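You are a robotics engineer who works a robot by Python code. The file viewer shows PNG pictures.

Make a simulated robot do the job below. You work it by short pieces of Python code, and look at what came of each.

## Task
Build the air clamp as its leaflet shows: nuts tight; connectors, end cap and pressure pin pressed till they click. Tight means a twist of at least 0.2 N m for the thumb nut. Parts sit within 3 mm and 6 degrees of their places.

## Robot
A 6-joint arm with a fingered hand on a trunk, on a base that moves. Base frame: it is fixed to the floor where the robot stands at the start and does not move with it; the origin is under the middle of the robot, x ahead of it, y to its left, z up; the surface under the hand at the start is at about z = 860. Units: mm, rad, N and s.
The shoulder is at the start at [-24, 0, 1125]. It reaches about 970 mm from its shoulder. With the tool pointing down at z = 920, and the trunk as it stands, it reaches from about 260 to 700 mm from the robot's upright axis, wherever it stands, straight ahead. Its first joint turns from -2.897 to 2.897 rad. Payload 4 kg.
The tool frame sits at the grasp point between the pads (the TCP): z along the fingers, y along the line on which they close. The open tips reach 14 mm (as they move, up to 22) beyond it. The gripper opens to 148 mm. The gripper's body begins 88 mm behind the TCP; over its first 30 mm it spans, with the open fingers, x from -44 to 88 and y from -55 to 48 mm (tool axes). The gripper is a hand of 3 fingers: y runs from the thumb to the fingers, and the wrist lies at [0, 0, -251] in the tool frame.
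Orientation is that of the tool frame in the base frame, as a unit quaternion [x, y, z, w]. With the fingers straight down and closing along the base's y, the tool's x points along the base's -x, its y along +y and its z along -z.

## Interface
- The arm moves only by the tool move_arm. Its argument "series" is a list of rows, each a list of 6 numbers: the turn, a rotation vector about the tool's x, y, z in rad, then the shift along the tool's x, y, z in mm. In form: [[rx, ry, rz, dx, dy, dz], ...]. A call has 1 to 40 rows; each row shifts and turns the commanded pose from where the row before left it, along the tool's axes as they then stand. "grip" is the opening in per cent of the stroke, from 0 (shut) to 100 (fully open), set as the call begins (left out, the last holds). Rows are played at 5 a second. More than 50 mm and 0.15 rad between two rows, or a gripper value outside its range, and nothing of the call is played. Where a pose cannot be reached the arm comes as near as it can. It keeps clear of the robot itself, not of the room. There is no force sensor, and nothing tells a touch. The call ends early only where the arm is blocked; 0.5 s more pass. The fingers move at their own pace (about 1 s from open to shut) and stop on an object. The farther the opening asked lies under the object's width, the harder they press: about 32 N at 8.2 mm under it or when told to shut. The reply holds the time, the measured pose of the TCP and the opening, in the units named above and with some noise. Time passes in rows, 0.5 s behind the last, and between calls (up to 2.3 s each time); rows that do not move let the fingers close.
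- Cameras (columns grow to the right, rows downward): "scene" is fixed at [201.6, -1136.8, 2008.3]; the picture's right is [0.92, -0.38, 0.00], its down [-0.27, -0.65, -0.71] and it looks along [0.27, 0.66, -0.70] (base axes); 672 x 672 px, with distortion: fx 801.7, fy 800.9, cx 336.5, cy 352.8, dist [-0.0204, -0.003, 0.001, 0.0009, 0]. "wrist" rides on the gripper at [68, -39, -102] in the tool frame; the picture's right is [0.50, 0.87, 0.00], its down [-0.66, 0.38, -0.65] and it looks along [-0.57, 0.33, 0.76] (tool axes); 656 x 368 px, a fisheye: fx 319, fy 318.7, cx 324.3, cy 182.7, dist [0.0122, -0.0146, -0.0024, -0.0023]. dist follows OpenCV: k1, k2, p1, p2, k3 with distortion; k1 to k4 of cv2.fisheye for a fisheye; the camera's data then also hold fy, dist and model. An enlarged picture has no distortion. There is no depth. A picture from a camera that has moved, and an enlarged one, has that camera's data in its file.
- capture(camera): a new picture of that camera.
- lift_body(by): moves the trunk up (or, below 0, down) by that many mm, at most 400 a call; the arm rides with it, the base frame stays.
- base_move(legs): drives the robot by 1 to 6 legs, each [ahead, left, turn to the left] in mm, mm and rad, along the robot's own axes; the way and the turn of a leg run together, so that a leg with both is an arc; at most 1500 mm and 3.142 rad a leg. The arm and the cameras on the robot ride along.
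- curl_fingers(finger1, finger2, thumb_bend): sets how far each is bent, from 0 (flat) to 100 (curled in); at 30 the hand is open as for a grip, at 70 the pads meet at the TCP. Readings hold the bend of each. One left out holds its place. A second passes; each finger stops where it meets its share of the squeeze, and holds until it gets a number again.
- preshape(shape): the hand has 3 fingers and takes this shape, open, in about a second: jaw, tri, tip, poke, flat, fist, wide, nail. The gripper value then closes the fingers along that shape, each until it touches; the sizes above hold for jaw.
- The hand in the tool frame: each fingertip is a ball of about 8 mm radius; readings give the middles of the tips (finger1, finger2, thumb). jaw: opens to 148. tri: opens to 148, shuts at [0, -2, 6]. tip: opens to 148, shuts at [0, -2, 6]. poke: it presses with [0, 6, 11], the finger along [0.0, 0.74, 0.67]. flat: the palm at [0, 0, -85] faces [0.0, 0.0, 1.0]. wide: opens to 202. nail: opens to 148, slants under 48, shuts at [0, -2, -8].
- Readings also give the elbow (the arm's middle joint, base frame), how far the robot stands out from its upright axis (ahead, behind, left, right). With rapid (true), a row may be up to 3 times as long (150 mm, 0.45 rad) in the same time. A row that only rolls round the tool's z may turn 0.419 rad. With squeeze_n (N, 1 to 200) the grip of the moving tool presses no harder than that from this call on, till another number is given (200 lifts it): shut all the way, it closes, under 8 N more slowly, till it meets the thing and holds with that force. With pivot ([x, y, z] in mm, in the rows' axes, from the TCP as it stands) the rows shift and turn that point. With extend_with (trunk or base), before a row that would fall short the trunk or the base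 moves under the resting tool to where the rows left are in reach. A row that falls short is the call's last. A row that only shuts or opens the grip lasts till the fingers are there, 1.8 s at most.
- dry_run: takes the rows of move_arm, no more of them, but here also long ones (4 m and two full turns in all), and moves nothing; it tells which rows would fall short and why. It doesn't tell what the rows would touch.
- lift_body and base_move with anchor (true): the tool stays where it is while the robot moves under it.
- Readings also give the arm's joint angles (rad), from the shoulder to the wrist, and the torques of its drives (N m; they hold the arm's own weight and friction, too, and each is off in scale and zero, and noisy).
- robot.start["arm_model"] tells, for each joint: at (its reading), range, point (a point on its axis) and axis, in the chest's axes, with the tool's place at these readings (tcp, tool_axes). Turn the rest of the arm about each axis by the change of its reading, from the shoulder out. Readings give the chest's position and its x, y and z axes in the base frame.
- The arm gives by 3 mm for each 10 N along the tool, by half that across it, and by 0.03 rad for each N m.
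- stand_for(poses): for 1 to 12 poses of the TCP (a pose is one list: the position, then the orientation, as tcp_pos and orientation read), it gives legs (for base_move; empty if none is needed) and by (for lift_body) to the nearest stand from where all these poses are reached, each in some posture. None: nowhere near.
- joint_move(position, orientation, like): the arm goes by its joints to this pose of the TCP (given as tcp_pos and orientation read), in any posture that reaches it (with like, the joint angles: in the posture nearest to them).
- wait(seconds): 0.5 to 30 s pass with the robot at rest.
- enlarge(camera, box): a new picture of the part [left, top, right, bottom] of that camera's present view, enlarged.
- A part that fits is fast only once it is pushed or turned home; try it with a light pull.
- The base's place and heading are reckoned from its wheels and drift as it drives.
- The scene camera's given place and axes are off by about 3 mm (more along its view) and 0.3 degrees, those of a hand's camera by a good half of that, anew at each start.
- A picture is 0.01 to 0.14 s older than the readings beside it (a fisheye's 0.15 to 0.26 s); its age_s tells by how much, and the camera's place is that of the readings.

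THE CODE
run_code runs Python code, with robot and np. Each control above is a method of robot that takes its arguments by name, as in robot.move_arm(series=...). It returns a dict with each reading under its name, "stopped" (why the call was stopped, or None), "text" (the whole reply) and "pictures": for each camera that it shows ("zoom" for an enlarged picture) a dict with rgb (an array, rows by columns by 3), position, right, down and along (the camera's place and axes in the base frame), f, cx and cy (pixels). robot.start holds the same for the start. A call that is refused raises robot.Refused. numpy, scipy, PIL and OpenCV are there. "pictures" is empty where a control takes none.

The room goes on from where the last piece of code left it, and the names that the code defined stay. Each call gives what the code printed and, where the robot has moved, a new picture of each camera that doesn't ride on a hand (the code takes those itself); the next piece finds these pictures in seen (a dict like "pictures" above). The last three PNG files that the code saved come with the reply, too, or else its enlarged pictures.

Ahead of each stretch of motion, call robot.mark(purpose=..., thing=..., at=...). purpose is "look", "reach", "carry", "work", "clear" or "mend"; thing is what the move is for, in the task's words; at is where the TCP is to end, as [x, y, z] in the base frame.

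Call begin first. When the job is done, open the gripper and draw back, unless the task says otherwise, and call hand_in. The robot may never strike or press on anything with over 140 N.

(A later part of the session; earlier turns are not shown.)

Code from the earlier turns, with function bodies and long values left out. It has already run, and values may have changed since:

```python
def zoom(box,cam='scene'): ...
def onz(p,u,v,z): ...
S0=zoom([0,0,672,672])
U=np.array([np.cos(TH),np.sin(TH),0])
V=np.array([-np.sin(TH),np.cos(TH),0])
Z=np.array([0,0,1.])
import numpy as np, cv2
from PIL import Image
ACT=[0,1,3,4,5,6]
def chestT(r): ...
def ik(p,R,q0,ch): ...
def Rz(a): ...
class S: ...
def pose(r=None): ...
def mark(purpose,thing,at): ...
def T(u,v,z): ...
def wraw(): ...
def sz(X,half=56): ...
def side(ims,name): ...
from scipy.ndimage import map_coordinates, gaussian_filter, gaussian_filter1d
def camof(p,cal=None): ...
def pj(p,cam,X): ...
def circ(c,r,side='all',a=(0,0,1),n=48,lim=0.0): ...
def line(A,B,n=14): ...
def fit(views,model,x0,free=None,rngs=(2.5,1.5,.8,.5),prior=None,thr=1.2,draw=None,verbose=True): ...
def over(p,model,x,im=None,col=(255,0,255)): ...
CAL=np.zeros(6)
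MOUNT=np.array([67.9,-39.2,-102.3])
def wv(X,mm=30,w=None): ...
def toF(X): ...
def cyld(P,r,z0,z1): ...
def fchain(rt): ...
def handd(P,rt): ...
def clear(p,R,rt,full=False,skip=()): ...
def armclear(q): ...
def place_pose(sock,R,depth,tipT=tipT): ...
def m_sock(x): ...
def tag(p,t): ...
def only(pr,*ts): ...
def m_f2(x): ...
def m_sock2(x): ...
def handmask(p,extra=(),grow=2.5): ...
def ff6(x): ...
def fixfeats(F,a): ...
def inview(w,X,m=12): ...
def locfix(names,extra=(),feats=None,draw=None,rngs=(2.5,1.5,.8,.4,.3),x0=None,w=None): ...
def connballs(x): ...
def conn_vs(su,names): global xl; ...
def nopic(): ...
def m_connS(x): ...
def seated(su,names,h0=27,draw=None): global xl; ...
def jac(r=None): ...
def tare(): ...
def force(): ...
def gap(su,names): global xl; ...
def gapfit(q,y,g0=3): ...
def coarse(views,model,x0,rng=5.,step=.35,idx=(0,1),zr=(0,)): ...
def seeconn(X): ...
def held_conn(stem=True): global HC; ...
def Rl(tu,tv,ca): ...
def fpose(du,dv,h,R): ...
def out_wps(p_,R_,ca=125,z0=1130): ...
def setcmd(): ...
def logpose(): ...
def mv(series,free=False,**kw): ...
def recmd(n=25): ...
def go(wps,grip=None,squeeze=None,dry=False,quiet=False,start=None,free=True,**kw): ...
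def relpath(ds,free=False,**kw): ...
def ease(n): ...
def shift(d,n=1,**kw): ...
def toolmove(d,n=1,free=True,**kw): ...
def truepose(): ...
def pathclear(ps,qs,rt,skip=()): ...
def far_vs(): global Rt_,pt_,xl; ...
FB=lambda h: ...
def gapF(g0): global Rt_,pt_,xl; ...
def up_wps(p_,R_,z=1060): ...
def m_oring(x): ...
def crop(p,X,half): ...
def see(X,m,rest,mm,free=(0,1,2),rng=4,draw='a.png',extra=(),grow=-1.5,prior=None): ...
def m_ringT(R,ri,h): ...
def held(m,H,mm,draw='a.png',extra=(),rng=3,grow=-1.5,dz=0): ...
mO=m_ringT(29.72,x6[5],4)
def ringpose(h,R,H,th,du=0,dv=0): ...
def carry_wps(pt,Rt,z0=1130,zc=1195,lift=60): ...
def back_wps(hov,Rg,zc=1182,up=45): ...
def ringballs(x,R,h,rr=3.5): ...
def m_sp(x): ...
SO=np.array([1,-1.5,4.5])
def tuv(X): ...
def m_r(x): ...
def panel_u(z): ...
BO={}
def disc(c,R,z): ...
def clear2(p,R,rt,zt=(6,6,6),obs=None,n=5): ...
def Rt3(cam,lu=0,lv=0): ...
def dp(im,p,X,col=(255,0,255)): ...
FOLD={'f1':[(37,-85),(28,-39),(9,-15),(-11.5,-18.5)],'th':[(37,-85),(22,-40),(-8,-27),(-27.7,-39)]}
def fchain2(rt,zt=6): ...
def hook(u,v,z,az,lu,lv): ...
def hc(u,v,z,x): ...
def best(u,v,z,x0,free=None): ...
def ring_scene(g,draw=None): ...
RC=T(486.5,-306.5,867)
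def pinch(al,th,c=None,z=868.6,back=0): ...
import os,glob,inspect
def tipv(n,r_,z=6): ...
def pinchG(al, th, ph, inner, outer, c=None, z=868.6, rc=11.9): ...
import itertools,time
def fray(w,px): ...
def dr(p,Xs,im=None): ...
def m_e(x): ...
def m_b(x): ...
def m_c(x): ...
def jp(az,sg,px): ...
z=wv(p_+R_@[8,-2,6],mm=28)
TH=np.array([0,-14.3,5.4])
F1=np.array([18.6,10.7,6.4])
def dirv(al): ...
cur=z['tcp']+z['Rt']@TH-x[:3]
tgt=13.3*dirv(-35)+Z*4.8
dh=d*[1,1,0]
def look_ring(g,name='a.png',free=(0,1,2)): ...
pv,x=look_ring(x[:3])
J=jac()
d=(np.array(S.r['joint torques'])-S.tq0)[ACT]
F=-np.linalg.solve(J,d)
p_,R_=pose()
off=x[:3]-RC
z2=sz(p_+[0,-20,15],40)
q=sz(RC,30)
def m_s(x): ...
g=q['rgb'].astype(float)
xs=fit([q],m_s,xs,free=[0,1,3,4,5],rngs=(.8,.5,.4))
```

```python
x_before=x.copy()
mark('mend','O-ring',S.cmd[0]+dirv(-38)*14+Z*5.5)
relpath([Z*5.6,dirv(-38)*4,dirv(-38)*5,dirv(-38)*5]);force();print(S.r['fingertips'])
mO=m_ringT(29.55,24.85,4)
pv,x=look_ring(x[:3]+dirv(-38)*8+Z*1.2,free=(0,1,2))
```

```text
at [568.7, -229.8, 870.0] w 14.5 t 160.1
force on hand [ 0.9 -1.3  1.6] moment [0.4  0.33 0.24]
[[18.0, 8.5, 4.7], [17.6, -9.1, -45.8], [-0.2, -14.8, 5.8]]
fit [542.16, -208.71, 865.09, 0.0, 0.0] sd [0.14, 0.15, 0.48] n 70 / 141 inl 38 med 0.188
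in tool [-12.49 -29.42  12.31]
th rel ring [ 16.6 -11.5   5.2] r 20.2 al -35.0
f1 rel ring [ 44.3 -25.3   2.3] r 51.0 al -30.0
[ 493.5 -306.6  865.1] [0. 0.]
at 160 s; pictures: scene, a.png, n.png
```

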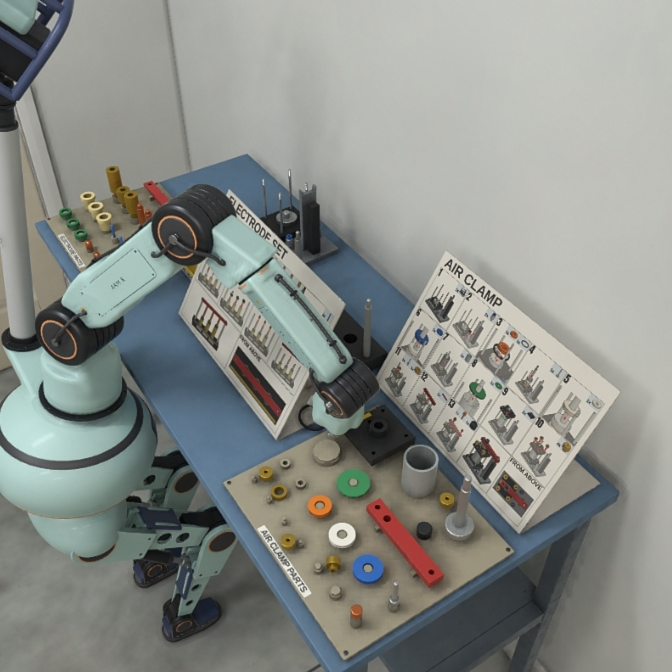

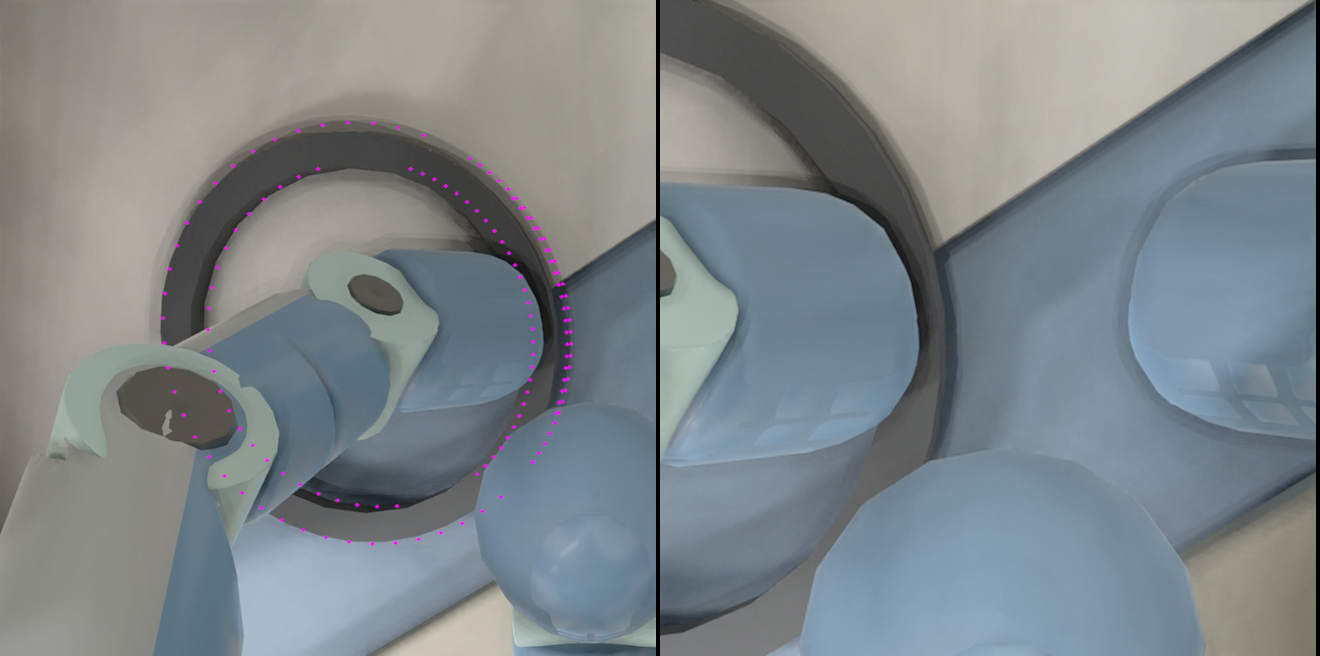

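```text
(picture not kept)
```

```python
best=None
for du in (-1,-2):
  for dz_ in (-1,-3):
    x0=np.r_[x[:3]+du*U-1*V+dz_*Z,0,0]
    x0=coarse([pv],mO,x0,rng=2,step=.25,zr=(-1,0,1));xx=fit([pv],mO,x0,free=(0,1,2),rngs=(.6,.4,.3))
xx2=fit([pv],mO,xx,rngs=(.6,.4,.3))
for xx_ in (xx,xx2):
  for nm,f_ in (('th',TH),('f1',F1)):
    d=tuv(pv['tcp']+pv['Rt']@f_-xx_[:3]);print(nm,'rel ring',d,'r',np.hypot(*d[:2]).round(1),'al',np.degrees(np.arctan2(d[1],d[0])).round())
zt=xx[2]
def m_e(x): return [line(T(tuv(xx[:3])[0]+34,x[0],zt-4),T(tuv(xx[:3])[0]+55,x[0],zt-4),30)]
xf=fit([pv],m_e,[-312.],rngs=(3,1.5,.5));print(tuv(xx[:3]),tuv(xx2[:3]))
side([over(pv,mO,xx,over(pv,m_e,xf)),over(pv,mO,xx2)],'a.png');nopic()
```

```text
fit [539.9, -208.46, 862.18, 0.0, 0.0] sd [0.04, 0.04, 0.13] n 93 / 141 inl 80 med 0.076
fit [539.9, -208.46, 862.18, 0.0, 0.0] sd [0.04, 0.04, 0.13] n 93 / 141 inl 80 med 0.076
fit [539.9, -208.46, 862.18, 0.0, 0.0] sd [0.04, 0.04, 0.13] n 93 / 141 inl 80 med 0.076
fit [539.9, -208.46, 862.18, 0.0, 0.0] sd [0.04, 0.04, 0.13] n 93 / 141 inl 80 med 0.076
fit [539.9, -208.54, 862.08, 0.6, -9.87] sd [0.03, 0.03, 0.11, 4.64, 3.95] n 90 / 141 inl 79 med 0.051
th rel ring [ 18.7 -12.1   8.1] r 22.3 al -33.0
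f1 rel ring [ 46.5 -25.9   5.2] r 53.2 al -29.0
th rel ring [ 18.8 -12.    8.2] r 22.3 al -33.0
f1 rel ring [ 46.5 -25.9   5.3] r 53.2 al -29.0
fit [-314.84] sd [0.01] n 16 / 30 inl 16 med 0.025
[ 491.3 -305.9  862.2] [ 491.3 -306.   862.1]
at 160 s; pictures: a.png, n.png
```

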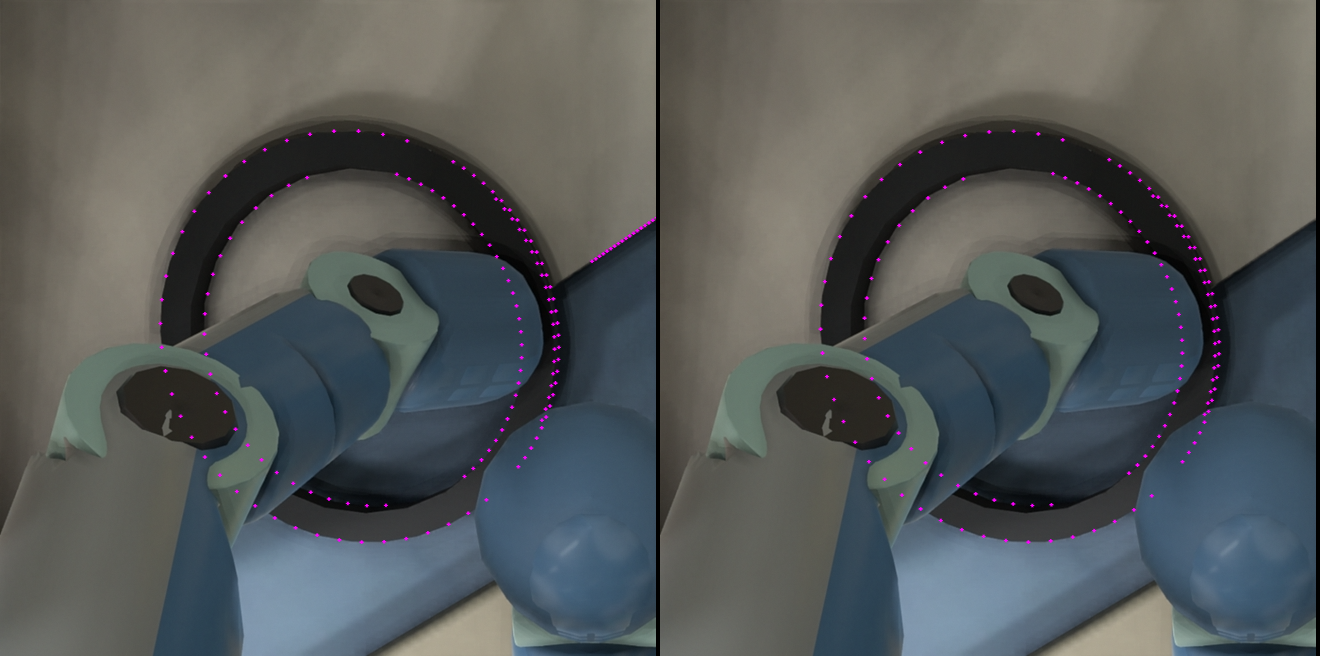

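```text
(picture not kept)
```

```python
XR=xx.copy();w=wraw();Image.fromarray(w['rgb']).resize((1312,736)).save('b.png')
zc=wv(T(545,-405,896),mm=70)
def m_cap(x):
    Rf=Rz(np.radians(x[3]));F=lambda u,v,h=0:x[:3]+Rf@np.array([u,v,h],float);b=x[4]
    return [line(F(-b,b),F(-b,-b),30),line(F(-b,b),F(b,b),30),line(F(b,b),F(b,-b),30),circ(F(-36,36),x[5],n=20),circ(F(36,36),x[5],n=20),circ(F(36,-36),x[5],n=20),circ(F(0,26),x[6],n=20)]
zc=handmask(zc,grow=0)
x0=np.r_[T(560,-420,896),10.8,48,3.4,4.2]
x0=coarse([zc],m_cap,x0,rng=6,step=.5,zr=(-4,-2,0,2,4));xc=fit([zc],m_cap,x0,rngs=(2,1,.6,.4));print(tuv(xc[:3]),'rel ring',tuv(xc[:3]-XR[:3]))
side([np.clip((over(zc,m_cap,xc)/255.)**.6*255,0,255).astype(np.uint8)],'a.png');nopic()
```

```text
fit [628.11, -310.03, 892.46, 10.25, 47.65, 3.37, 4.2] sd [0.0, 0.0, 0.0, 0.0, 0.0, 0.0, 0.0] n 123 / 170 inl 109 med 0.053
[ 558.9 -422.2  892.5] rel ring [  67.6 -116.3   30.3]
at 160 s; pictures: b.png, a.png, n.png
```

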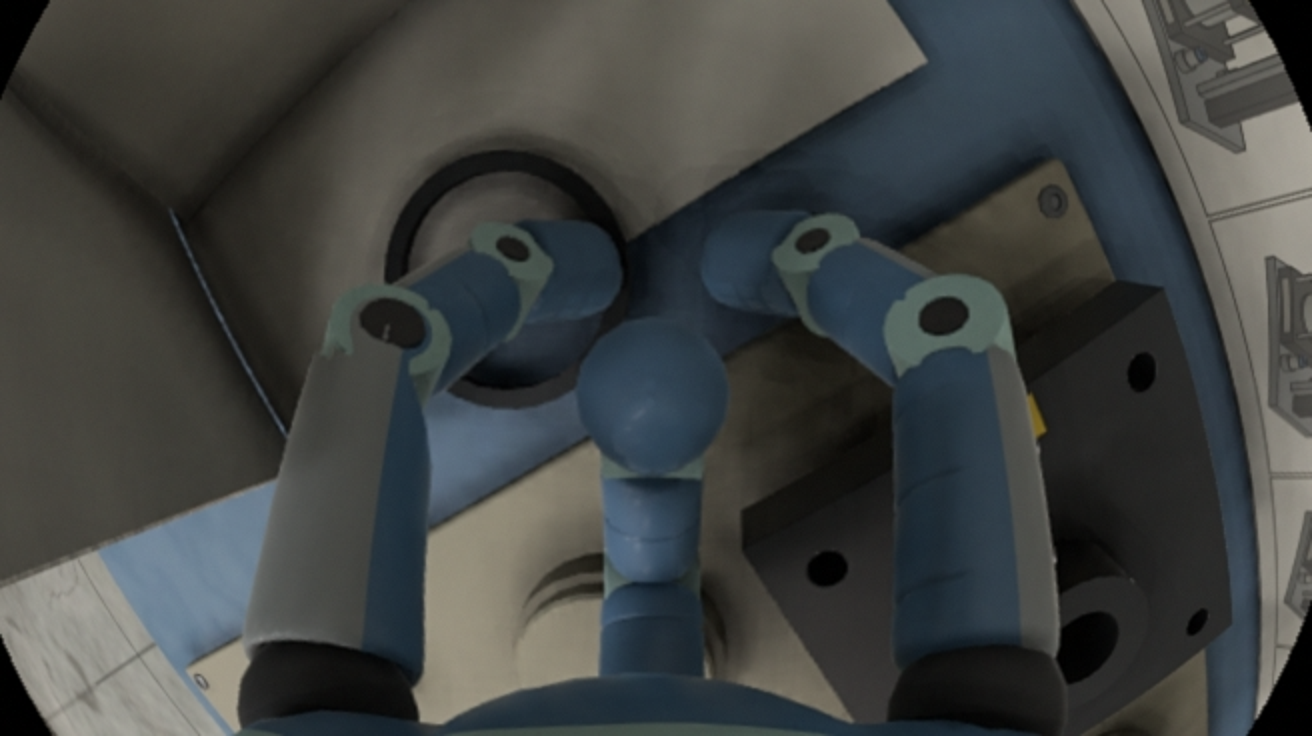

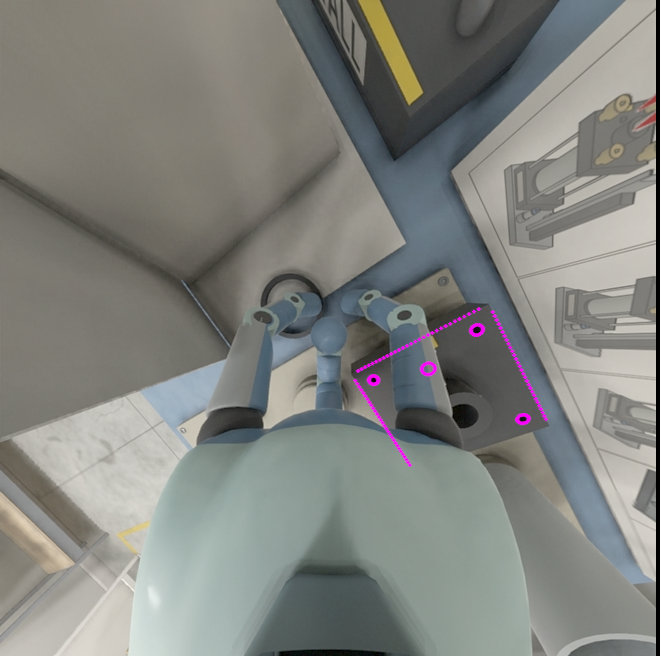

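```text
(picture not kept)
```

```python
def fchain2(rt,zt=6):
    if rt==-1: return FOLD['f1']
    if rt==-2: return FOLD['th']
    if rt>100:
        r_=rt-100;t=(r_-10.5)/6.7;return [(37,-85),(50+5.5*t,-40.5-1.5*t),(30+6.5*t,-15.5-t),(r_,-8.4)]
    return fchain(rt)
def nailpose(c,al,lu,lv,dal=0,z=864.8):
    R=Rt3(al+180-60+dal,lu,lv);X=c+27.2*dirv(al);X[2]=z
    return X-R@np.array([0,0,0.4]),R
RC2=T(491.3,-305.9,866.5)
q0=np.array(S.r['joint angles']);ch=chestT(S.r);res=[];t0=time.time()
for du in (0,20,40,55,70):
  for dv in (0,8,16):
    c=RC2+du*U+dv*V;best=[]
    for al in (-100,-90,-80,-70):
      for lu in (-10,0,10):
        for lv in (-14,-18,-22,-26):
            p,R=nailpose(c,al,lu,lv);cl=clear2(p,R,115,n=4)
            cl=[(a+(4 if b=='board' else 0),b,h) for a,b,h in cl];cl.sort()
            best.append((cl[0][0],al,lu,lv,cl[:3],p,R))
    best.sort(key=lambda a:-a[0])
    for b in best[:2]:
        q,e=ik(b[5],b[6],q0,ch);print(du,dv,b[:5],'arm',armclear(q))
print(time.time()-t0)
```

```text
0 0 (1.0, -80, 10, -14, [(1.0, 'board', 'f1'), (1.3, 'ped', 'f2'), (1.7, 'cap', 'f1')]) arm 5.7
0 0 (-0.5, -70, 10, -14, [(-0.5, 'ped', 'f2'), (1.7999999999999998, 'board', 'f2'), (5.1, 'board', 'f1')]) arm 2.4
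0 8 (4.5, -70, 10, -14, [(4.5, 'board', 'f2'), (4.6, 'ped', 'f2'), (5.1, 'panel', 'palm')]) arm -2.8
0 8 (4.1, -80, 10, -18, [(4.1, 'board', 'f1'), (4.6, 'ped', 'f2'), (4.8, 'board', 'f2')]) arm 9.9
0 16 (5.3, -80, 10, -22, [(5.3, 'board', 'f2'), (7.1, 'ped', 'f2'), (8.9, 'board', 'f1')]) arm 10.2
0 16 (4.7, -70, 10, -18, [(4.7, 'board', 'f2'), (6.4, 'panel', 'palm'), (6.4, 'ped', 'f2')]) arm 1.5
20 0 (1.7999999999999998, -70, 10, -14, [(1.7999999999999998, 'board', 'f2'), (4.4, 'cap', 'f2'), (5.1, 'board', 'f1')]) arm -8.5
20 0 (1.0, -80, 0, -14, [(1.0, 'board', 'f2'), (1.7, 'ped', 'f2'), (2.5, 'cap', 'f1')]) arm 8.3
20 8 (5.3, -80, 10, -14, [(5.3, 'board', 'f1'), (6.2, 'board', 'f2'), (9.6, 'cap', 'f1')]) arm -10.3
20 8 (4.5, -70, 10, -14, [(4.5, 'board', 'f2'), (7.3, 'cap', 'f2'), (11.2, 'panel', 'wrist')]) arm -13.6
20 16 (7.3, -80, 10, -18, [(7.3, 'board', 'f2'), (10.5, 'board', 'f1'), (13.2, 'ped', 'f2')]) arm -6.0
20 16 (5.3, -80, 10, -22, [(5.3, 'board', 'f2'), (8.9, 'board', 'f1'), (9.4, 'ped', 'f2')]) arm 2.5
40 0 (1.0, -80, 0, -14, [(1.0, 'board', 'f2'), (1.0, 'cap', 'f2'), (2.5, 'cap', 'f1')]) arm 8.9
40 0 (-0.6, -80, 0, -18, [(-0.6, 'cap', 'f1'), (0.0, 'board', 'f2'), (0.2, 'cap', 'f2')]) arm 17.9
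40 8 (3.4, -80, 0, -14, [(3.4, 'board', 'f2'), (6.0, 'cap', 'f2'), (6.5, 'panel', 'wrist')]) arm 3.6
40 8 (1.9, -80, 0, -18, [(1.9, 'board', 'f2'), (5.0, 'cap', 'f2'), (7.0, 'cap', 'f1')]) arm 12.9
40 16 (6.5, -90, 10, -14, [(6.5, 'board', 'f1'), (9.1, 'cap', 'f1'), (11.1, 'panel', 'wrist')]) arm -23.3
40 16 (6.4, -80, 10, -14, [(6.4, 'cap', 'f2'), (9.3, 'board', 'f2'), (12.0, 'board', 'f1')]) arm -25.7
55 0 (-1.7, -90, -10, -14, [(-1.7, 'cap', 'f1'), (-0.7999999999999998, 'board', 'f2'), (4.1, 'cap', 'f2')]) arm 10.6
55 0 (-4.6, -90, -10, -18, [(-4.6, 'cap', 'f1'), (-1.7999999999999998, 'board', 'f2'), (3.0, 'cap', 'f2')]) arm 20.3
55 8 (1.1, -90, 0, -14, [(1.1, 'cap', 'f1'), (5.4, 'board', 'f2'), (5.5, 'board', 'f1')]) arm -1.8
55 8 (0.8999999999999999, -90, 10, -14, [(0.8999999999999999, 'board', 'f1'), (1.1, 'cap', 'f1'), (5.0, 'cap', 'f2')]) arm -24.0
55 16 (6.4, -90, 10, -14, [(6.4, 'board', 'f1'), (9.1, 'cap', 'f1'), (11.0, 'cap', 'f2')]) arm -29.0
55 16 (6.1, -90, 0, -18, [(6.1, 'cap', 'f1'), (7.7, 'board', 'f2'), (7.8, 'board', 'f1')]) arm 2.4
70 0 (-4.3, -90, 10, -14, [(-4.3, 'cap', 'f1'), (-1.9, 'cap', 'f2'), (-0.7000000000000002, 'board', 'f1')]) arm -23.3
70 0 (-5.8, -90, 0, -14, [(-5.8, 'cap', 'f2'), (-5.6, 'cap', 'f1'), (2.3, 'board', 'f2')]) arm -4.8
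70 8 (0.8, -90, 0, -14, [(0.8, 'cap', 'f2'), (1.1, 'cap', 'f1'), (5.4, 'board', 'f2')]) arm -10.0
70 8 (0.7999999999999998, -90, 10, -14, [(0.7999999999999998, 'board', 'f1'), (2.1, 'cap', 'f1'), (4.4, 'cap', 'f2')]) arm -27.5
70 16 (7.7, -90, 0, -14, [(7.7, 'panel', 'wrist'), (8.5, 'cap', 'f2'), (9.2, 'board', 'f2')]) arm -15.2
70 16 (6.4, -90, 10, -14, [(6.4, 'board', 'f1'), (9.7, 'cap', 'f1'), (10.5, 'cap', 'f2')]) arm -31.5
11.330058336257935
at 160 s; pictures: none, as the robot has not moved
```

```python
BO['board']=np.array([[*T(u,v,865.5),0] for u in np.arange(400,612,3.) for v in np.arange(-347.8,-400,-3.)])
def score(y,du,dv,rt=114.5):
    al,lu,lv,dal=y;p,R=nailpose(RC2+du*U+dv*V,al,lu,lv,dal,z=864.0);cl=clear2(p,R,rt,n=8);q,e=ik(p,R,q0,ch);ac=armclear(q)
    s=min([a+(3 if b=='board' else 0) for a,b,h in cl]+[ac-2,20-abs(dal)])
    return s,cl[:4],ac
from scipy.optimize import minimize
t0=time.time()
for du,dv in ((0,0),(20,0),(0,10),(15,10),(30,10),(15,18),(30,18),(45,18),(30,26)):
    f=lambda y:-score(y,du,dv)[0]
    s=minimize(f,[-80,5,-17,-3],method='Nelder-Mead',options=dict(maxfev=110,initial_simplex=np.array([-80,5,-17,-3])+np.vstack([np.zeros(4),np.diag([8,-5,-4,-7])])))
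    print(du,dv,s.x.round(1),score(s.x,du,dv))
print(time.time()-t0)
```

```text
0 0 [-73.    7.4 -12.4  -6.2] (1.8, [(-1.2, 'board', 'f1'), (-1.2, 'board', 'f2'), (2.0, 'ped', 'f2'), (4.3, 'cap', 'f1')], 4.4)
20 0 [-73.3   4.6 -13.3  -8.3] (1.4, [(-1.6, 'board', 'f2'), (-0.7, 'board', 'f1'), (1.5, 'cap', 'f1'), (6.6, 'ped', 'f2')], 4.6)
0 10 [-73.4   9.4 -17.7  -7.4] (4.8, [(1.8, 'board', 'f2'), (1.9, 'board', 'f1'), (6.9, 'ped', 'f2'), (9.0, 'cap', 'f1')], 7.0)
15 10 [-79.2   4.9 -15.8  -4.5] (4.7, [(1.7, 'board', 'f2'), (1.9, 'board', 'f1'), (7.4, 'cap', 'f1'), (7.5, 'panel', 'palm')], 6.9)
30 10 [-79.2   4.3 -17.9  -5.6] (3.8, [(0.8, 'board', 'f1'), (0.8, 'board', 'f2'), (5.1, 'cap', 'f1'), (11.3, 'ped', 'f2')], 5.9)
15 18 [-80.8   5.9 -19.9  -6. ] (7.6, [(4.6, 'board', 'f1'), (4.6, 'board', 'f2'), (9.7, 'cap', 'f1'), (10.0, 'panel', 'palm')], 9.7)
30 18 [-83.9   2.1 -19.   -5.1] (7.8, [(4.8, 'board', 'f1'), (4.8, 'board', 'f2'), (8.5, 'cap', 'f1'), (11.1, 'panel', 'palm')], 10.2)
45 18 [-88.3  -0.6 -18.9  -1.8] (7.5, [(4.6, 'board', 'f2'), (4.9, 'board', 'f1'), (7.5, 'cap', 'f1'), (14.1, 'panel', 'wrist')], 9.5)
30 26 [-88.3   3.5 -24.    0.3] (11.3, [(8.3, 'board', 'f2'), (8.4, 'board', 'f1'), (13.1, 'cap', 'f1'), (15.2, 'panel', 'palm')], 13.4)
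50.63974642753601
at 160 s; pictures: none, as the robot has not moved
```

```python
TH=np.array([0,-15.8,5.5]);F1=np.array([18.6,10.7,5.9])
for al,th,ph in ((-33,-29,7),(-33,-29,0),(-33,-35,0),(-20,-35,0),(-10,-35,0),(0,-32,0),(10,-30,0),(0,-26,0)):
    R=pinchG(al,th,ph,'th','f1')[1];o=[]
    for a,b in ((18.7,-12),(18.5,8),(29,17),(38,24)):
        X=RC2+a*U+b*V+Z*8.3;p=X-R@TH;q,e=ik(p,R,q0,ch);o.append((clear2(p,R,[21.5,-1,15.8],n=1)[0],armclear(q)))
    print(al,th,ph,'f1-th',tuv(R@(F1-TH)),o)
```

```text
-33 -29 7 f1-th [ 28.4 -15.2  -2.9] [((4.8, 'cap', 'f2'), 20.1), ((4.6, 'panel', 'palm'), 5.1), ((3.3, 'panel', 'palm'), 3.3), ((2.7, 'panel', 'palm'), 2.6)]
-33 -29 0 f1-th [ 28.5 -15.3   1. ] [((8.1, 'cap', 'f2'), 11.3), ((-4.7, 'panel', 'palm'), -4.5), ((-7.5, 'panel', 'palm'), -7.5), ((-9.4, 'panel', 'palm'), -9.6)]
-33 -35 0 f1-th [ 28.4 -15.4   1.3] [((5.0, 'panel', 'cam'), 9.1), ((-0.3, 'panel', 'th'), 2.0), ((-1.6, 'panel', 'palm'), -1.3), ((-2.7, 'panel', 'palm'), -2.7)]
-20 -35 0 f1-th [31.2 -8.6  1.3] [((-3.8, 'cap', 'f2'), 9.2), ((3.2, 'panel', 'cam'), 6.8), ((8.8, 'cap', 'f2'), 10.1), ((10.1, 'panel', 'palm'), 10.1)]
-10 -35 0 f1-th [32.2 -3.1  1.3] [((-9.3, 'cap', 'f2'), 9.0), ((2.6, 'cap', 'f2'), 8.3), ((8.0, 'cap', 'f2'), 18.0), ((12.2, 'cap', 'f2'), 19.1)]
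0 -32 0 f1-th [32.2  2.6  1.2] [((-5.6, 'cap', 'f2'), 7.3), ((4.7, 'panel', 'cam'), 13.4), ((12.9, 'cap', 'f2'), 20.9), ((17.4, 'cap', 'f2'), 17.5)]
10 -30 0 f1-th [31.3  8.2  1.1] [((-1.6, 'cap', 'f2'), 6.7), ((3.2, 'panel', 'cam'), 17.1), ((12.3, 'panel', 'cam'), 8.3), ((20.1, 'panel', 'cam'), -0.6)]
0 -26 0 f1-th [32.2  2.7  0.9] [((0.0, 'cap', 'f2'), 11.3), ((5.3, 'panel', 'cam'), 10.7), ((11.0, 'panel', 'palm'), 10.4), ((12.5, 'panel', 'palm'), 7.9)]
at 160 s; pictures: none, as the robot has not moved
```

```python
p_,R_=S.cmd
th0=p_+R_@TH   # commanded thumb centre now (ring-relative (18.7,-12.1), light touch)
def tp(a,b,h,al,th,ph):
    R=pinchG(al,th,ph,'th','f1')[1];X=th0+(a-18.7)*U+(b+12.1)*V+Z*h;return X-R@TH,R
wps=[tp(15.5,-1,1.3,-22,-31,2.5),tp(14.5,11,-.3,-13,-32,2),tp(37,29.5,-.8,-8,-30,1.8)]
ps,qs=go(wps,dry=True,step=9,acc=5,rstep=.08,blend=4)
offm=RC2+18.7*U-12.1*V+Z*8.3-th0
for (a,B),q in list(zip(ps,qs)): print(tuv(a+B@TH+offm-RC2),tuv(a+B@F1+offm-RC2),clear2(a+offm,B,[21.5,-1,15.8],n=2),armclear(q))
print(offm)
```

```text
ik err 0.0 margins [1.83, 1.5, 0.88, 2.28, 0.7, 2.47] end [0.9, 0.55, 0.0, 1.66, 0.51, 1.28, -0.52] rows 9
every row is in reach
[ 18.7 -12.1   8.3] [ 47.1 -27.4   5.4] [(4.8, 'cap', 'f2'), (6.8, 'board', 'f1')] 19.5
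[18.  -9.7  8.6] [ 47.  -23.8   6.2] [(4.8, 'cap', 'f2'), (10.3, 'board', 'f1')] 17.7
[16.8 -5.5  9.1] [ 46.8 -17.5   7.7] [(5.4, 'cap', 'f2'), (13.1, 'panel', 'th')] 14.7
[15.7 -1.2  9.4] [ 46.5 -11.    9.1] [(6.5, 'cap', 'f2'), (8.7, 'panel', 'cam')] 11.6
[15.   4.5  8.9] [46.5 -2.9  8.7] [(7.2, 'cap', 'f2'), (7.3, 'panel', 'cam')] 11.1
[15.  10.4  8.1] [47.   5.4  8.2] [(6.7, 'panel', 'cam'), (8.0, 'cap', 'f2')] 9.7
[20.4 15.9  7.9] [52.5 11.9  7.9] [(10.2, 'panel', 'palm'), (11.1, 'cap', 'f2')] 9.4
[26.9 21.2  7.7] [59.1 18.1  7.8] [(10.9, 'panel', 'palm'), (15.3, 'cap', 'f2')] 9.8
[33.4 26.5  7.6] [65.7 24.2  7.7] [(11.6, 'panel', 'palm'), (19.6, 'cap', 'f2')] 10.3
[37.  29.5  7.5] [69.3 27.7  7.6] [(12.0, 'panel', 'palm'), (20.9, 'gusset', 'cam')] 10.6
[ 1.27 -1.1   1.78]
at 160 s; pictures: scene
```

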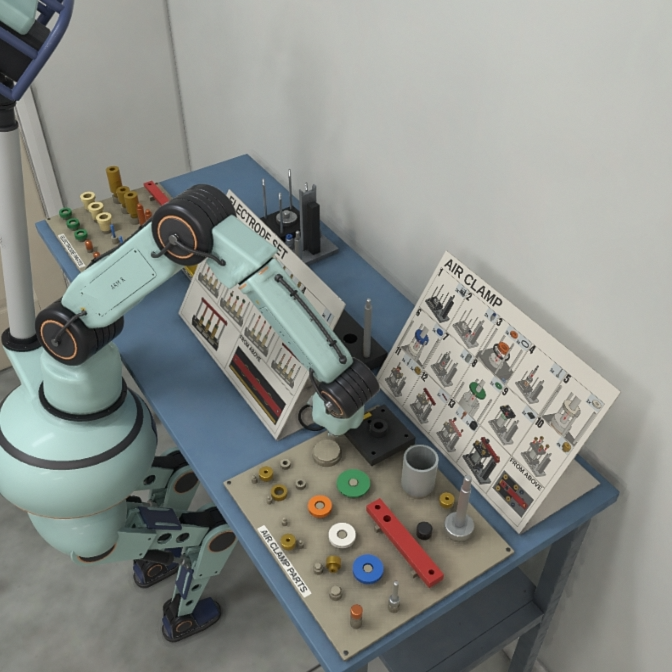

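```python
mark('mend','O-ring',wps[-1][0])
go(wps,step=9,acc=5,rstep=.08,blend=4,free=False);force();print(S.r['fingertips'])
def look_ring(g,name='a.png',free=(0,1,2),tips=None,rng=6):
    pv=handmask(wv(g,mm=45),grow=-1.0)
    dark=gaussian_filter(pv['rgb'].astype(np.float32).max(2),1.5)
    best=None;cam=camof(pv);an=np.linspace(0,2*np.pi,90,endpoint=False);C=np.stack([np.cos(an),np.sin(an),0*an],1)
    def val(X):
        q=np.round(pj(pv,cam,X)).astype(int);ok=(q[:,0]>=0)&(q[:,0]<656)&(q[:,1]>=0)&(q[:,1]<656);q=np.clip(q,0,655)
        return dark[q[:,1],q[:,0]],ok&~pv['mask'][q[:,1],q[:,0]]
    for a in np.arange(-rng,rng+.1,.7):
        for b in np.arange(-rng,rng+.1,.7):
            c=np.asarray(g)+[a,b,0];m,ok=val(c+27.2*C-Z*1);o1,k1=val(c+32*C);o2,k2=val(c+22.3*C-Z*2)
            sc=((np.minimum(o1,o2)-m)*(ok&k1&k2)).sum()
            if best is None or sc>best[0]: best=(sc,c)
    x=coarse([pv],mO,np.r_[best[1],0,0],rng=1,step=.25,zr=(-3,-1.5,0,1.5,3));x=fit([pv],mO,x,free=free,rngs=(.8,.5,.4,.3))
    for nm,f_ in (tips or (('th',TH),('f1',F1))):
        d=tuv(pv['tcp']+pv['Rt']@f_-x[:3]);print(nm,'rel ring',d,'r',np.hypot(*d[:2]).round(1),'al',np.degrees(np.arctan2(d[1],d[0])).round())
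    z=wv(pv['tcp']+pv['Rt']@[4,-2,4],mm=25);g_=lambda im:np.clip((im/255.)**.6*255,0,255).astype(np.uint8)
    side([g_(over(pv,mO,x)),g_(z['rgb'])],name);nopic();print(tuv(x[:3]),x[3:]);return pv,x
pv,x=look_ring(XR[:3]+20*U+17*V,rng=9)
```

```text
at [ 584.6 -181.1  873.8] err [ 1.  -0.8  1.2] rot err [3.0, 4.0, 5.0] cmd err [0. 0. 0.] w 14.7 t 162.3
force on hand [-0.1 -3.8  1.9] moment [0.46 0.19 0.19]
[[17.7, 10.6, 6.4], [17.6, -9.1, -45.8], [-0.2, -13.3, 4.4]]
fit [559.9, -188.97, 856.25, 0.0, 0.0] sd [0.31, 0.14, 2.81] n 30 / 141 inl 25 med 0.106
th rel ring [13.5 14.5 17.3] r 19.8 al 47.0
f1 rel ring [45.8 12.7 17.2] r 47.5 al 15.0
[ 514.6 -290.5  856.2] [0. 0.]
at 162 s; pictures: scene, a.png, n.png
```

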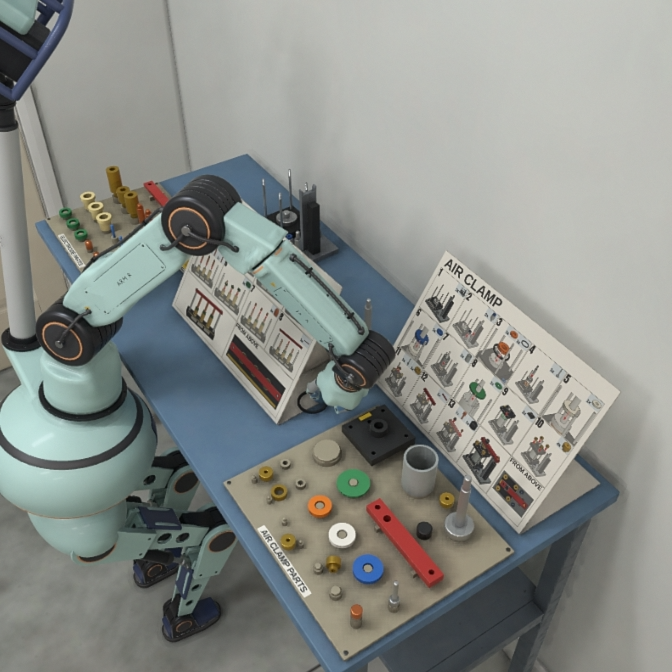

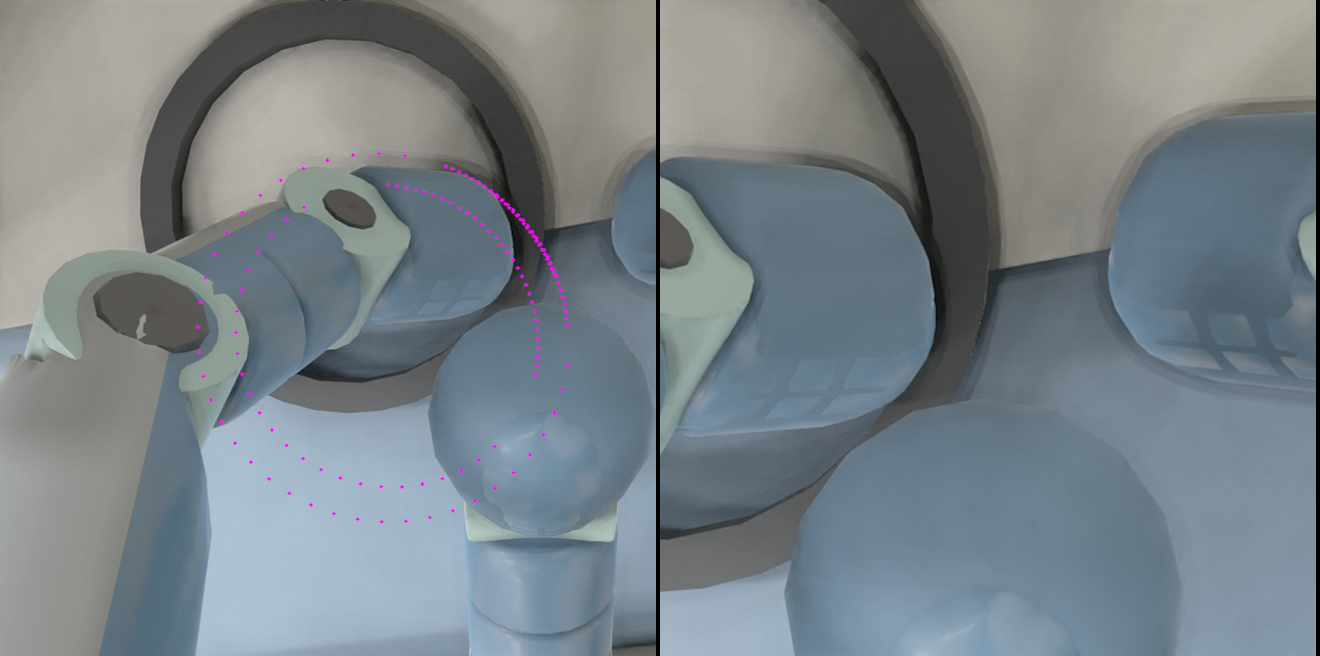

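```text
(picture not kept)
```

```python
s=robot.capture(camera='scene')['pictures']['scene']
for nm,b in (('a',[230,370,340,480]),('b',[140,260,250,370])):
    globals()['q'+nm]=zoom(b)
side([qa,qb],'b.png')
def crop0(b): return cv2.resize(S0['rgb'][b[1]:b[3],b[0]:b[2]],(672,672),interpolation=cv2.INTER_CUBIC)
side([crop0([230,370,340,480]),crop0([140,260,250,370])],'c.png')
pv,x=look_ring(XR[:3]+14*U+36*V,rng=9)
```

```text
fit [555.29, -168.69, 865.39, 0.0, 0.0] sd [0.02, 0.03, 0.1] n 102 / 141 inl 96 med 0.060
th rel ring [14.2 -6.3  8.1] r 15.5 al -24.0
f1 rel ring [46.5 -8.1  8.1] r 47.2 al -10.0
[ 513.8 -269.7  865.4] [0. 0.]
at 162 s; pictures: c.png, a.png, n.png
```

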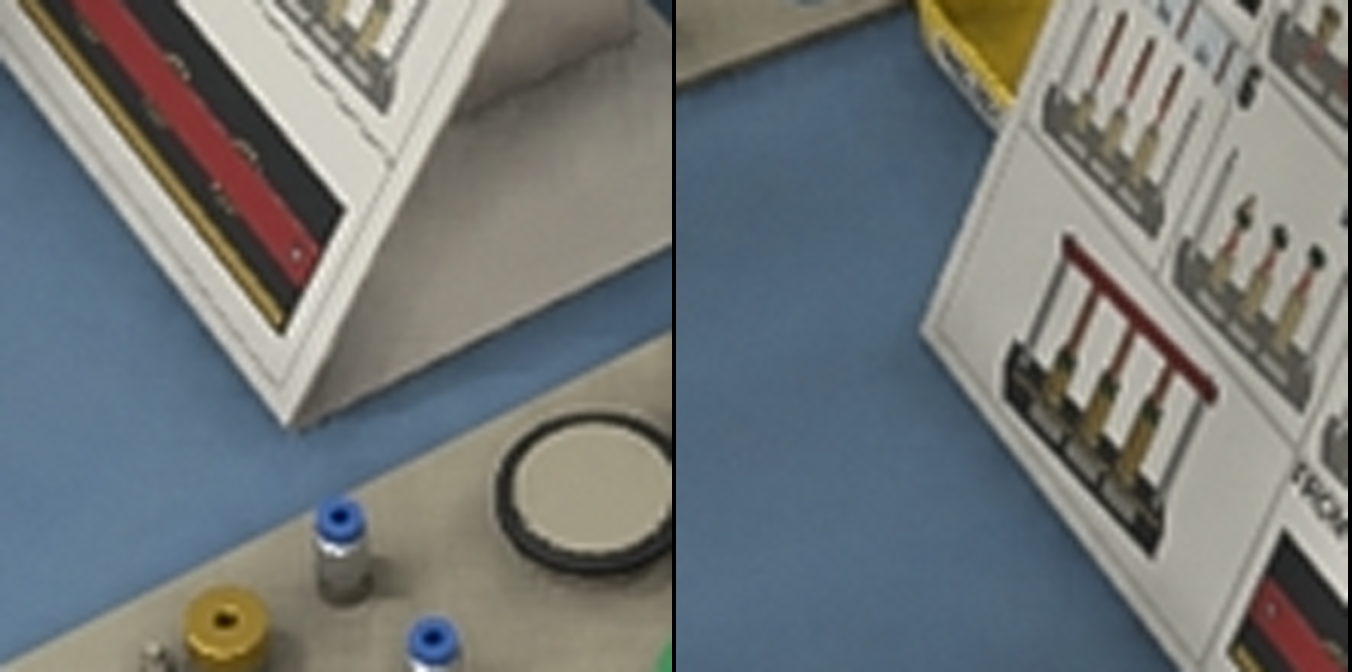

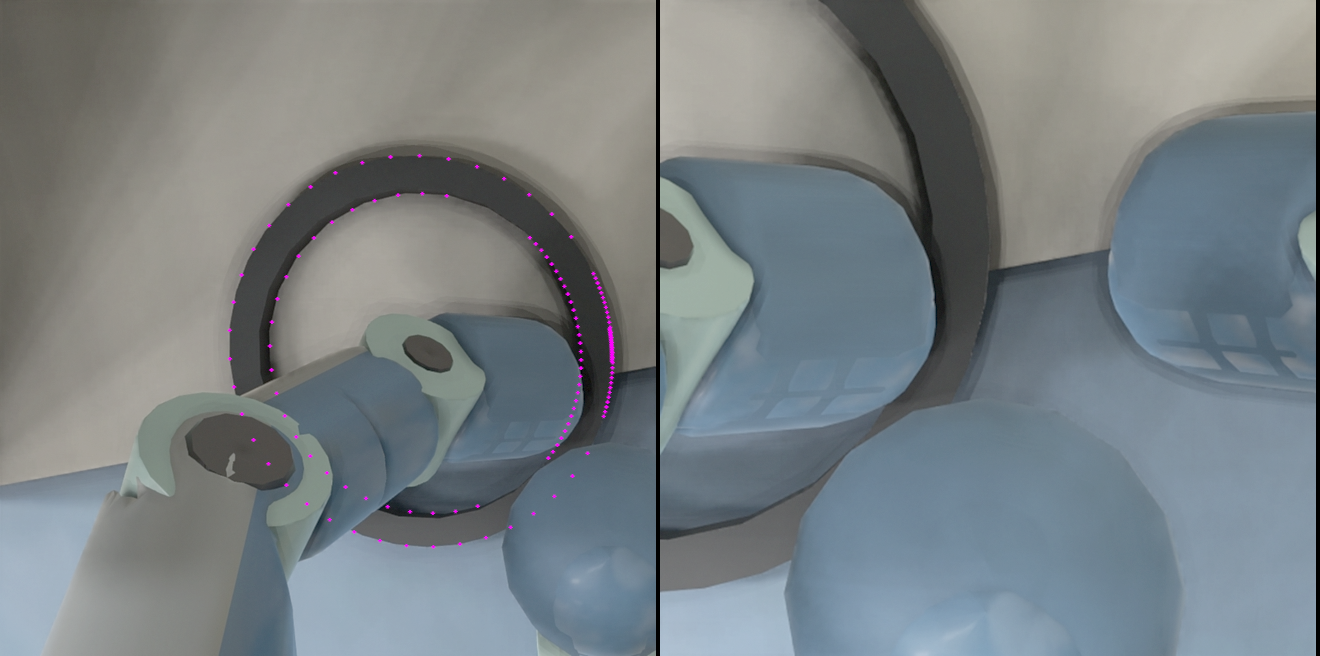

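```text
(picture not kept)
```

```python
qc=zoom([270,320,390,440]);side([qa,qb],'b.png')
w=wraw();side([qc,cv2.resize(w['rgb'],(1180,662))],'a.png');nopic()
```

```text
at 162 s; pictures: b.png, a.png, n.png
```

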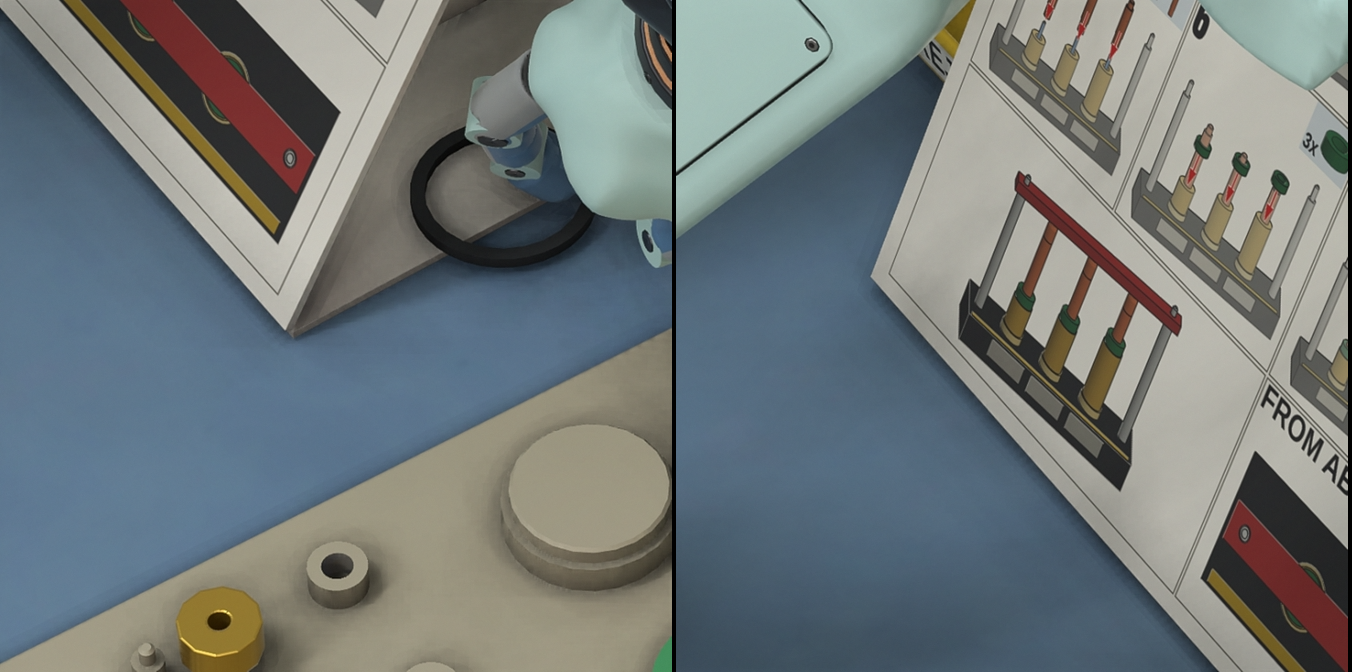

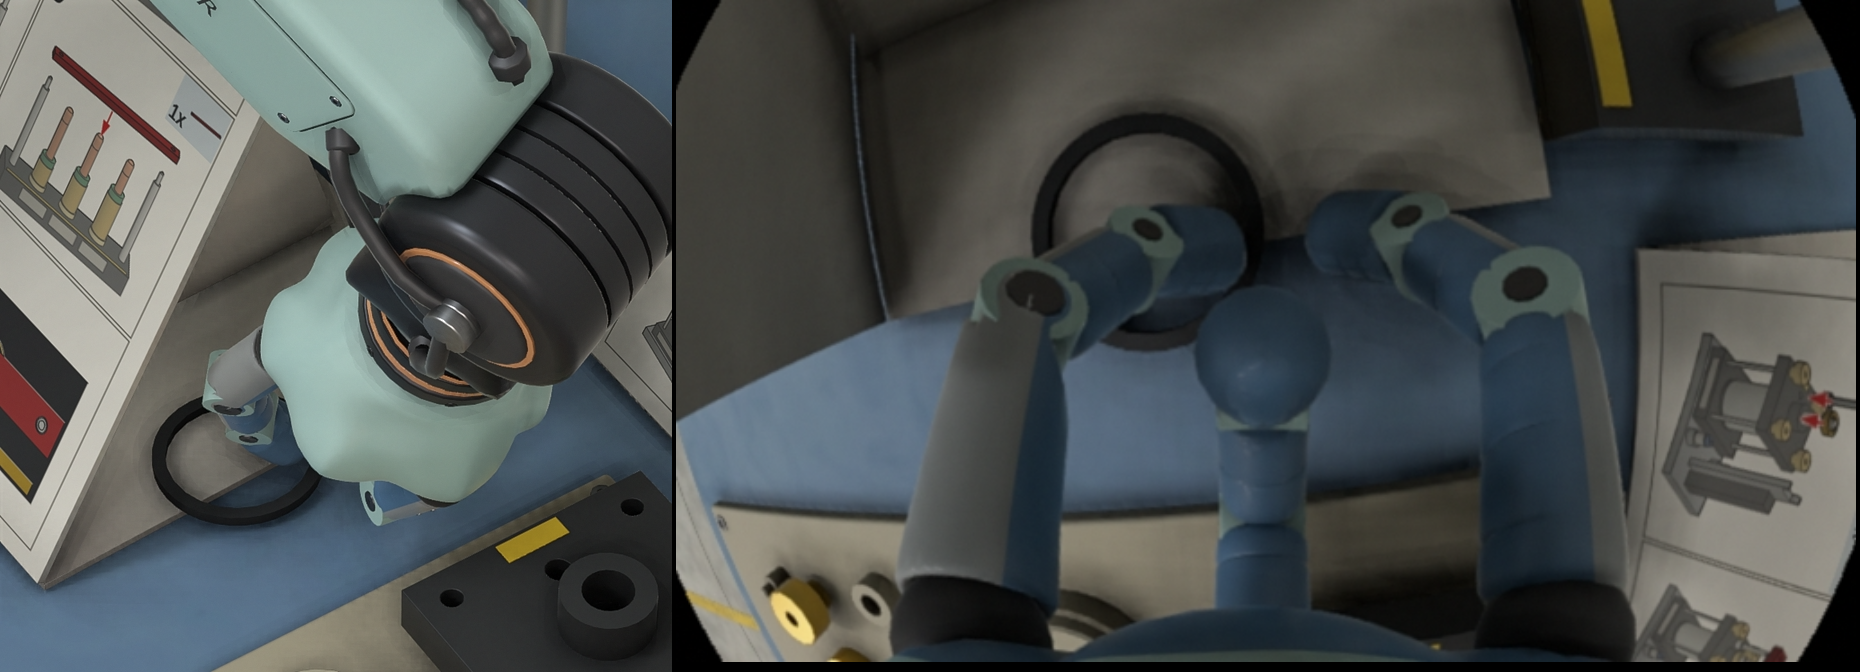

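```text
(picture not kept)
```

```python
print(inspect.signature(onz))
k=672/110
for nm,a,b in (('right',(230+292/k,370+430/k),(230+292/k,370+335/k)),('left',(140+244/k,260+331/k),(140+196/k,260+277/k))):
    A=onz(S0,a,857);B=onz(S0,b,857);print(nm,tuv(A+SO),tuv(B+SO),tuv(B-A),np.linalg.norm(B-A).round(1))
s=robot.capture(camera='scene')['pictures']['scene']
d=np.abs(s['rgb'].astype(int)-S0['rgb'].astype(int)).sum(2)
side([cv2.resize(S0['rgb'][130:480,100:450],(700,700),interpolation=cv2.INTER_CUBIC),cv2.resize(s['rgb'][130:480,100:450],(700,700),interpolation=cv2.INTER_CUBIC)],'a.png');nopic()
```

```text
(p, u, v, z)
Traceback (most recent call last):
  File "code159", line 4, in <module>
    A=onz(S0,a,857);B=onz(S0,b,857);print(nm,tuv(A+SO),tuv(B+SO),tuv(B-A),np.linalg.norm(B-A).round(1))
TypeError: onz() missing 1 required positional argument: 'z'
at 162 s; pictures: none, as the robot has not moved
```

```python
k=672/110
for nm,a,b in (('right',(230+292/k,370+430/k),(230+292/k,370+335/k)),('left',(140+244/k,260+331/k),(140+196/k,260+277/k))):
    A=onz(S0,*a,857);B=onz(S0,*b,857);print(nm,tuv(A+SO),tuv(B+SO),tuv(B-A),np.linalg.norm(B-A).round(1))
s=robot.capture(camera='scene')['pictures']['scene']
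side([cv2.resize(S0['rgb'][130:480,100:450],(700,700),interpolation=cv2.INTER_CUBIC),cv2.resize(s['rgb'][130:480,100:450],(700,700),interpolation=cv2.INTER_CUBIC)],'a.png');nopic()
```

```text
right [ 407.7 -314.6  861.5] [ 426.8 -282.1  861.5] [19.  32.5  0. ] 37.7
left [407.5 105.5 861.5] [405.6 141.5 861.5] [-1.9 36.   0. ] 36.1
at 162 s; pictures: a.png, n.png
```

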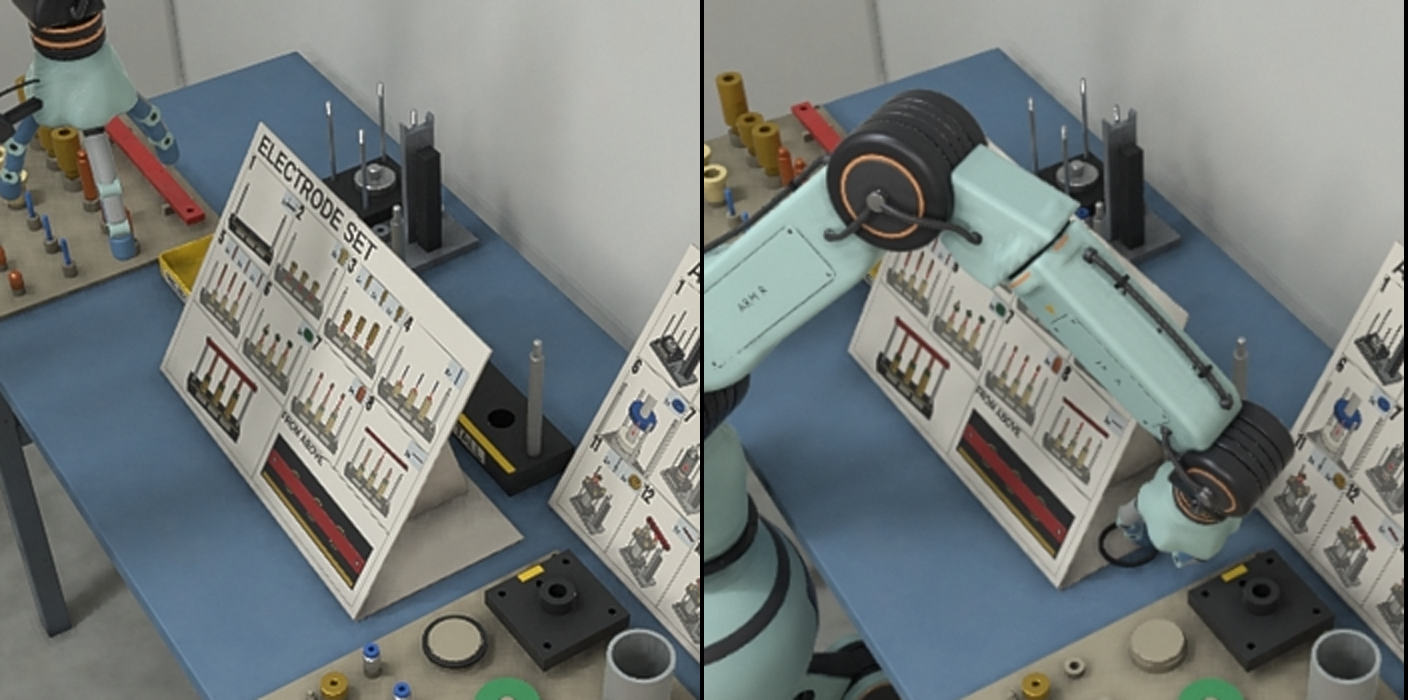

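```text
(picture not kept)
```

```python
g0=cv2.cvtColor(S0['rgb'],cv2.COLOR_RGB2GRAY).astype(np.float32);g1=cv2.cvtColor(s['rgb'],cv2.COLOR_RGB2GRAY).astype(np.float32)
for nm,(cx,cy),h in (('wallcorner',(185,110),22),('table far corner',(248,160),14),('fixture',(305,215),20),('base corner',(335,252),12),('clamp leaflet',(560,400),30),('board right',(375,570),30),('tube',(420,472),22),('table leg',(560,580),30),('table corner',(612,492),14),('el post',(368,310),10),('table left',(48,225),14),('floor',(130,640),25)):
    a=g0[cy-h:cy+h,cx-h:cx+h];M=np.eye(2,3,dtype=np.float32);M[:,2]=[cx-h,cy-h]
    try:
        cc,M=cv2.findTransformECC(a,g1,M,cv2.MOTION_TRANSLATION,(3,200,1e-6),None,3);print(nm,(M[:,2]-[cx-h,cy-h]).round(2),round(cc,3))
    except Exception as e: print(nm,'fail')
print(S0['position'],s['position'],S0['along'],s['along'])
```

```text
wallcorner [-0.74  2.01] 0.993
table far corner [-1.   -1.82] 0.998
fixture [-0.5  -1.91] 0.962
base corner [-0.32 -1.4 ] 0.977
clamp leaflet [ 1.45 -0.2 ] 0.988
board right [-0.07  0.99] 0.987
tube [0.32 0.42] 0.985
table leg [1.31 1.05] 0.998
table corner [1.8  0.36] 0.994
el post [ 0.57 -1.7 ] 0.651
table left [-2.01 -1.27] 0.984
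floor fail
[  201.6 -1136.8  2008.3] [  201.6 -1136.8  2008.3] [ 0.27  0.66 -0.7 ] [ 0.27  0.66 -0.7 ]
at 162 s; pictures: none, as the robot has not moved
```

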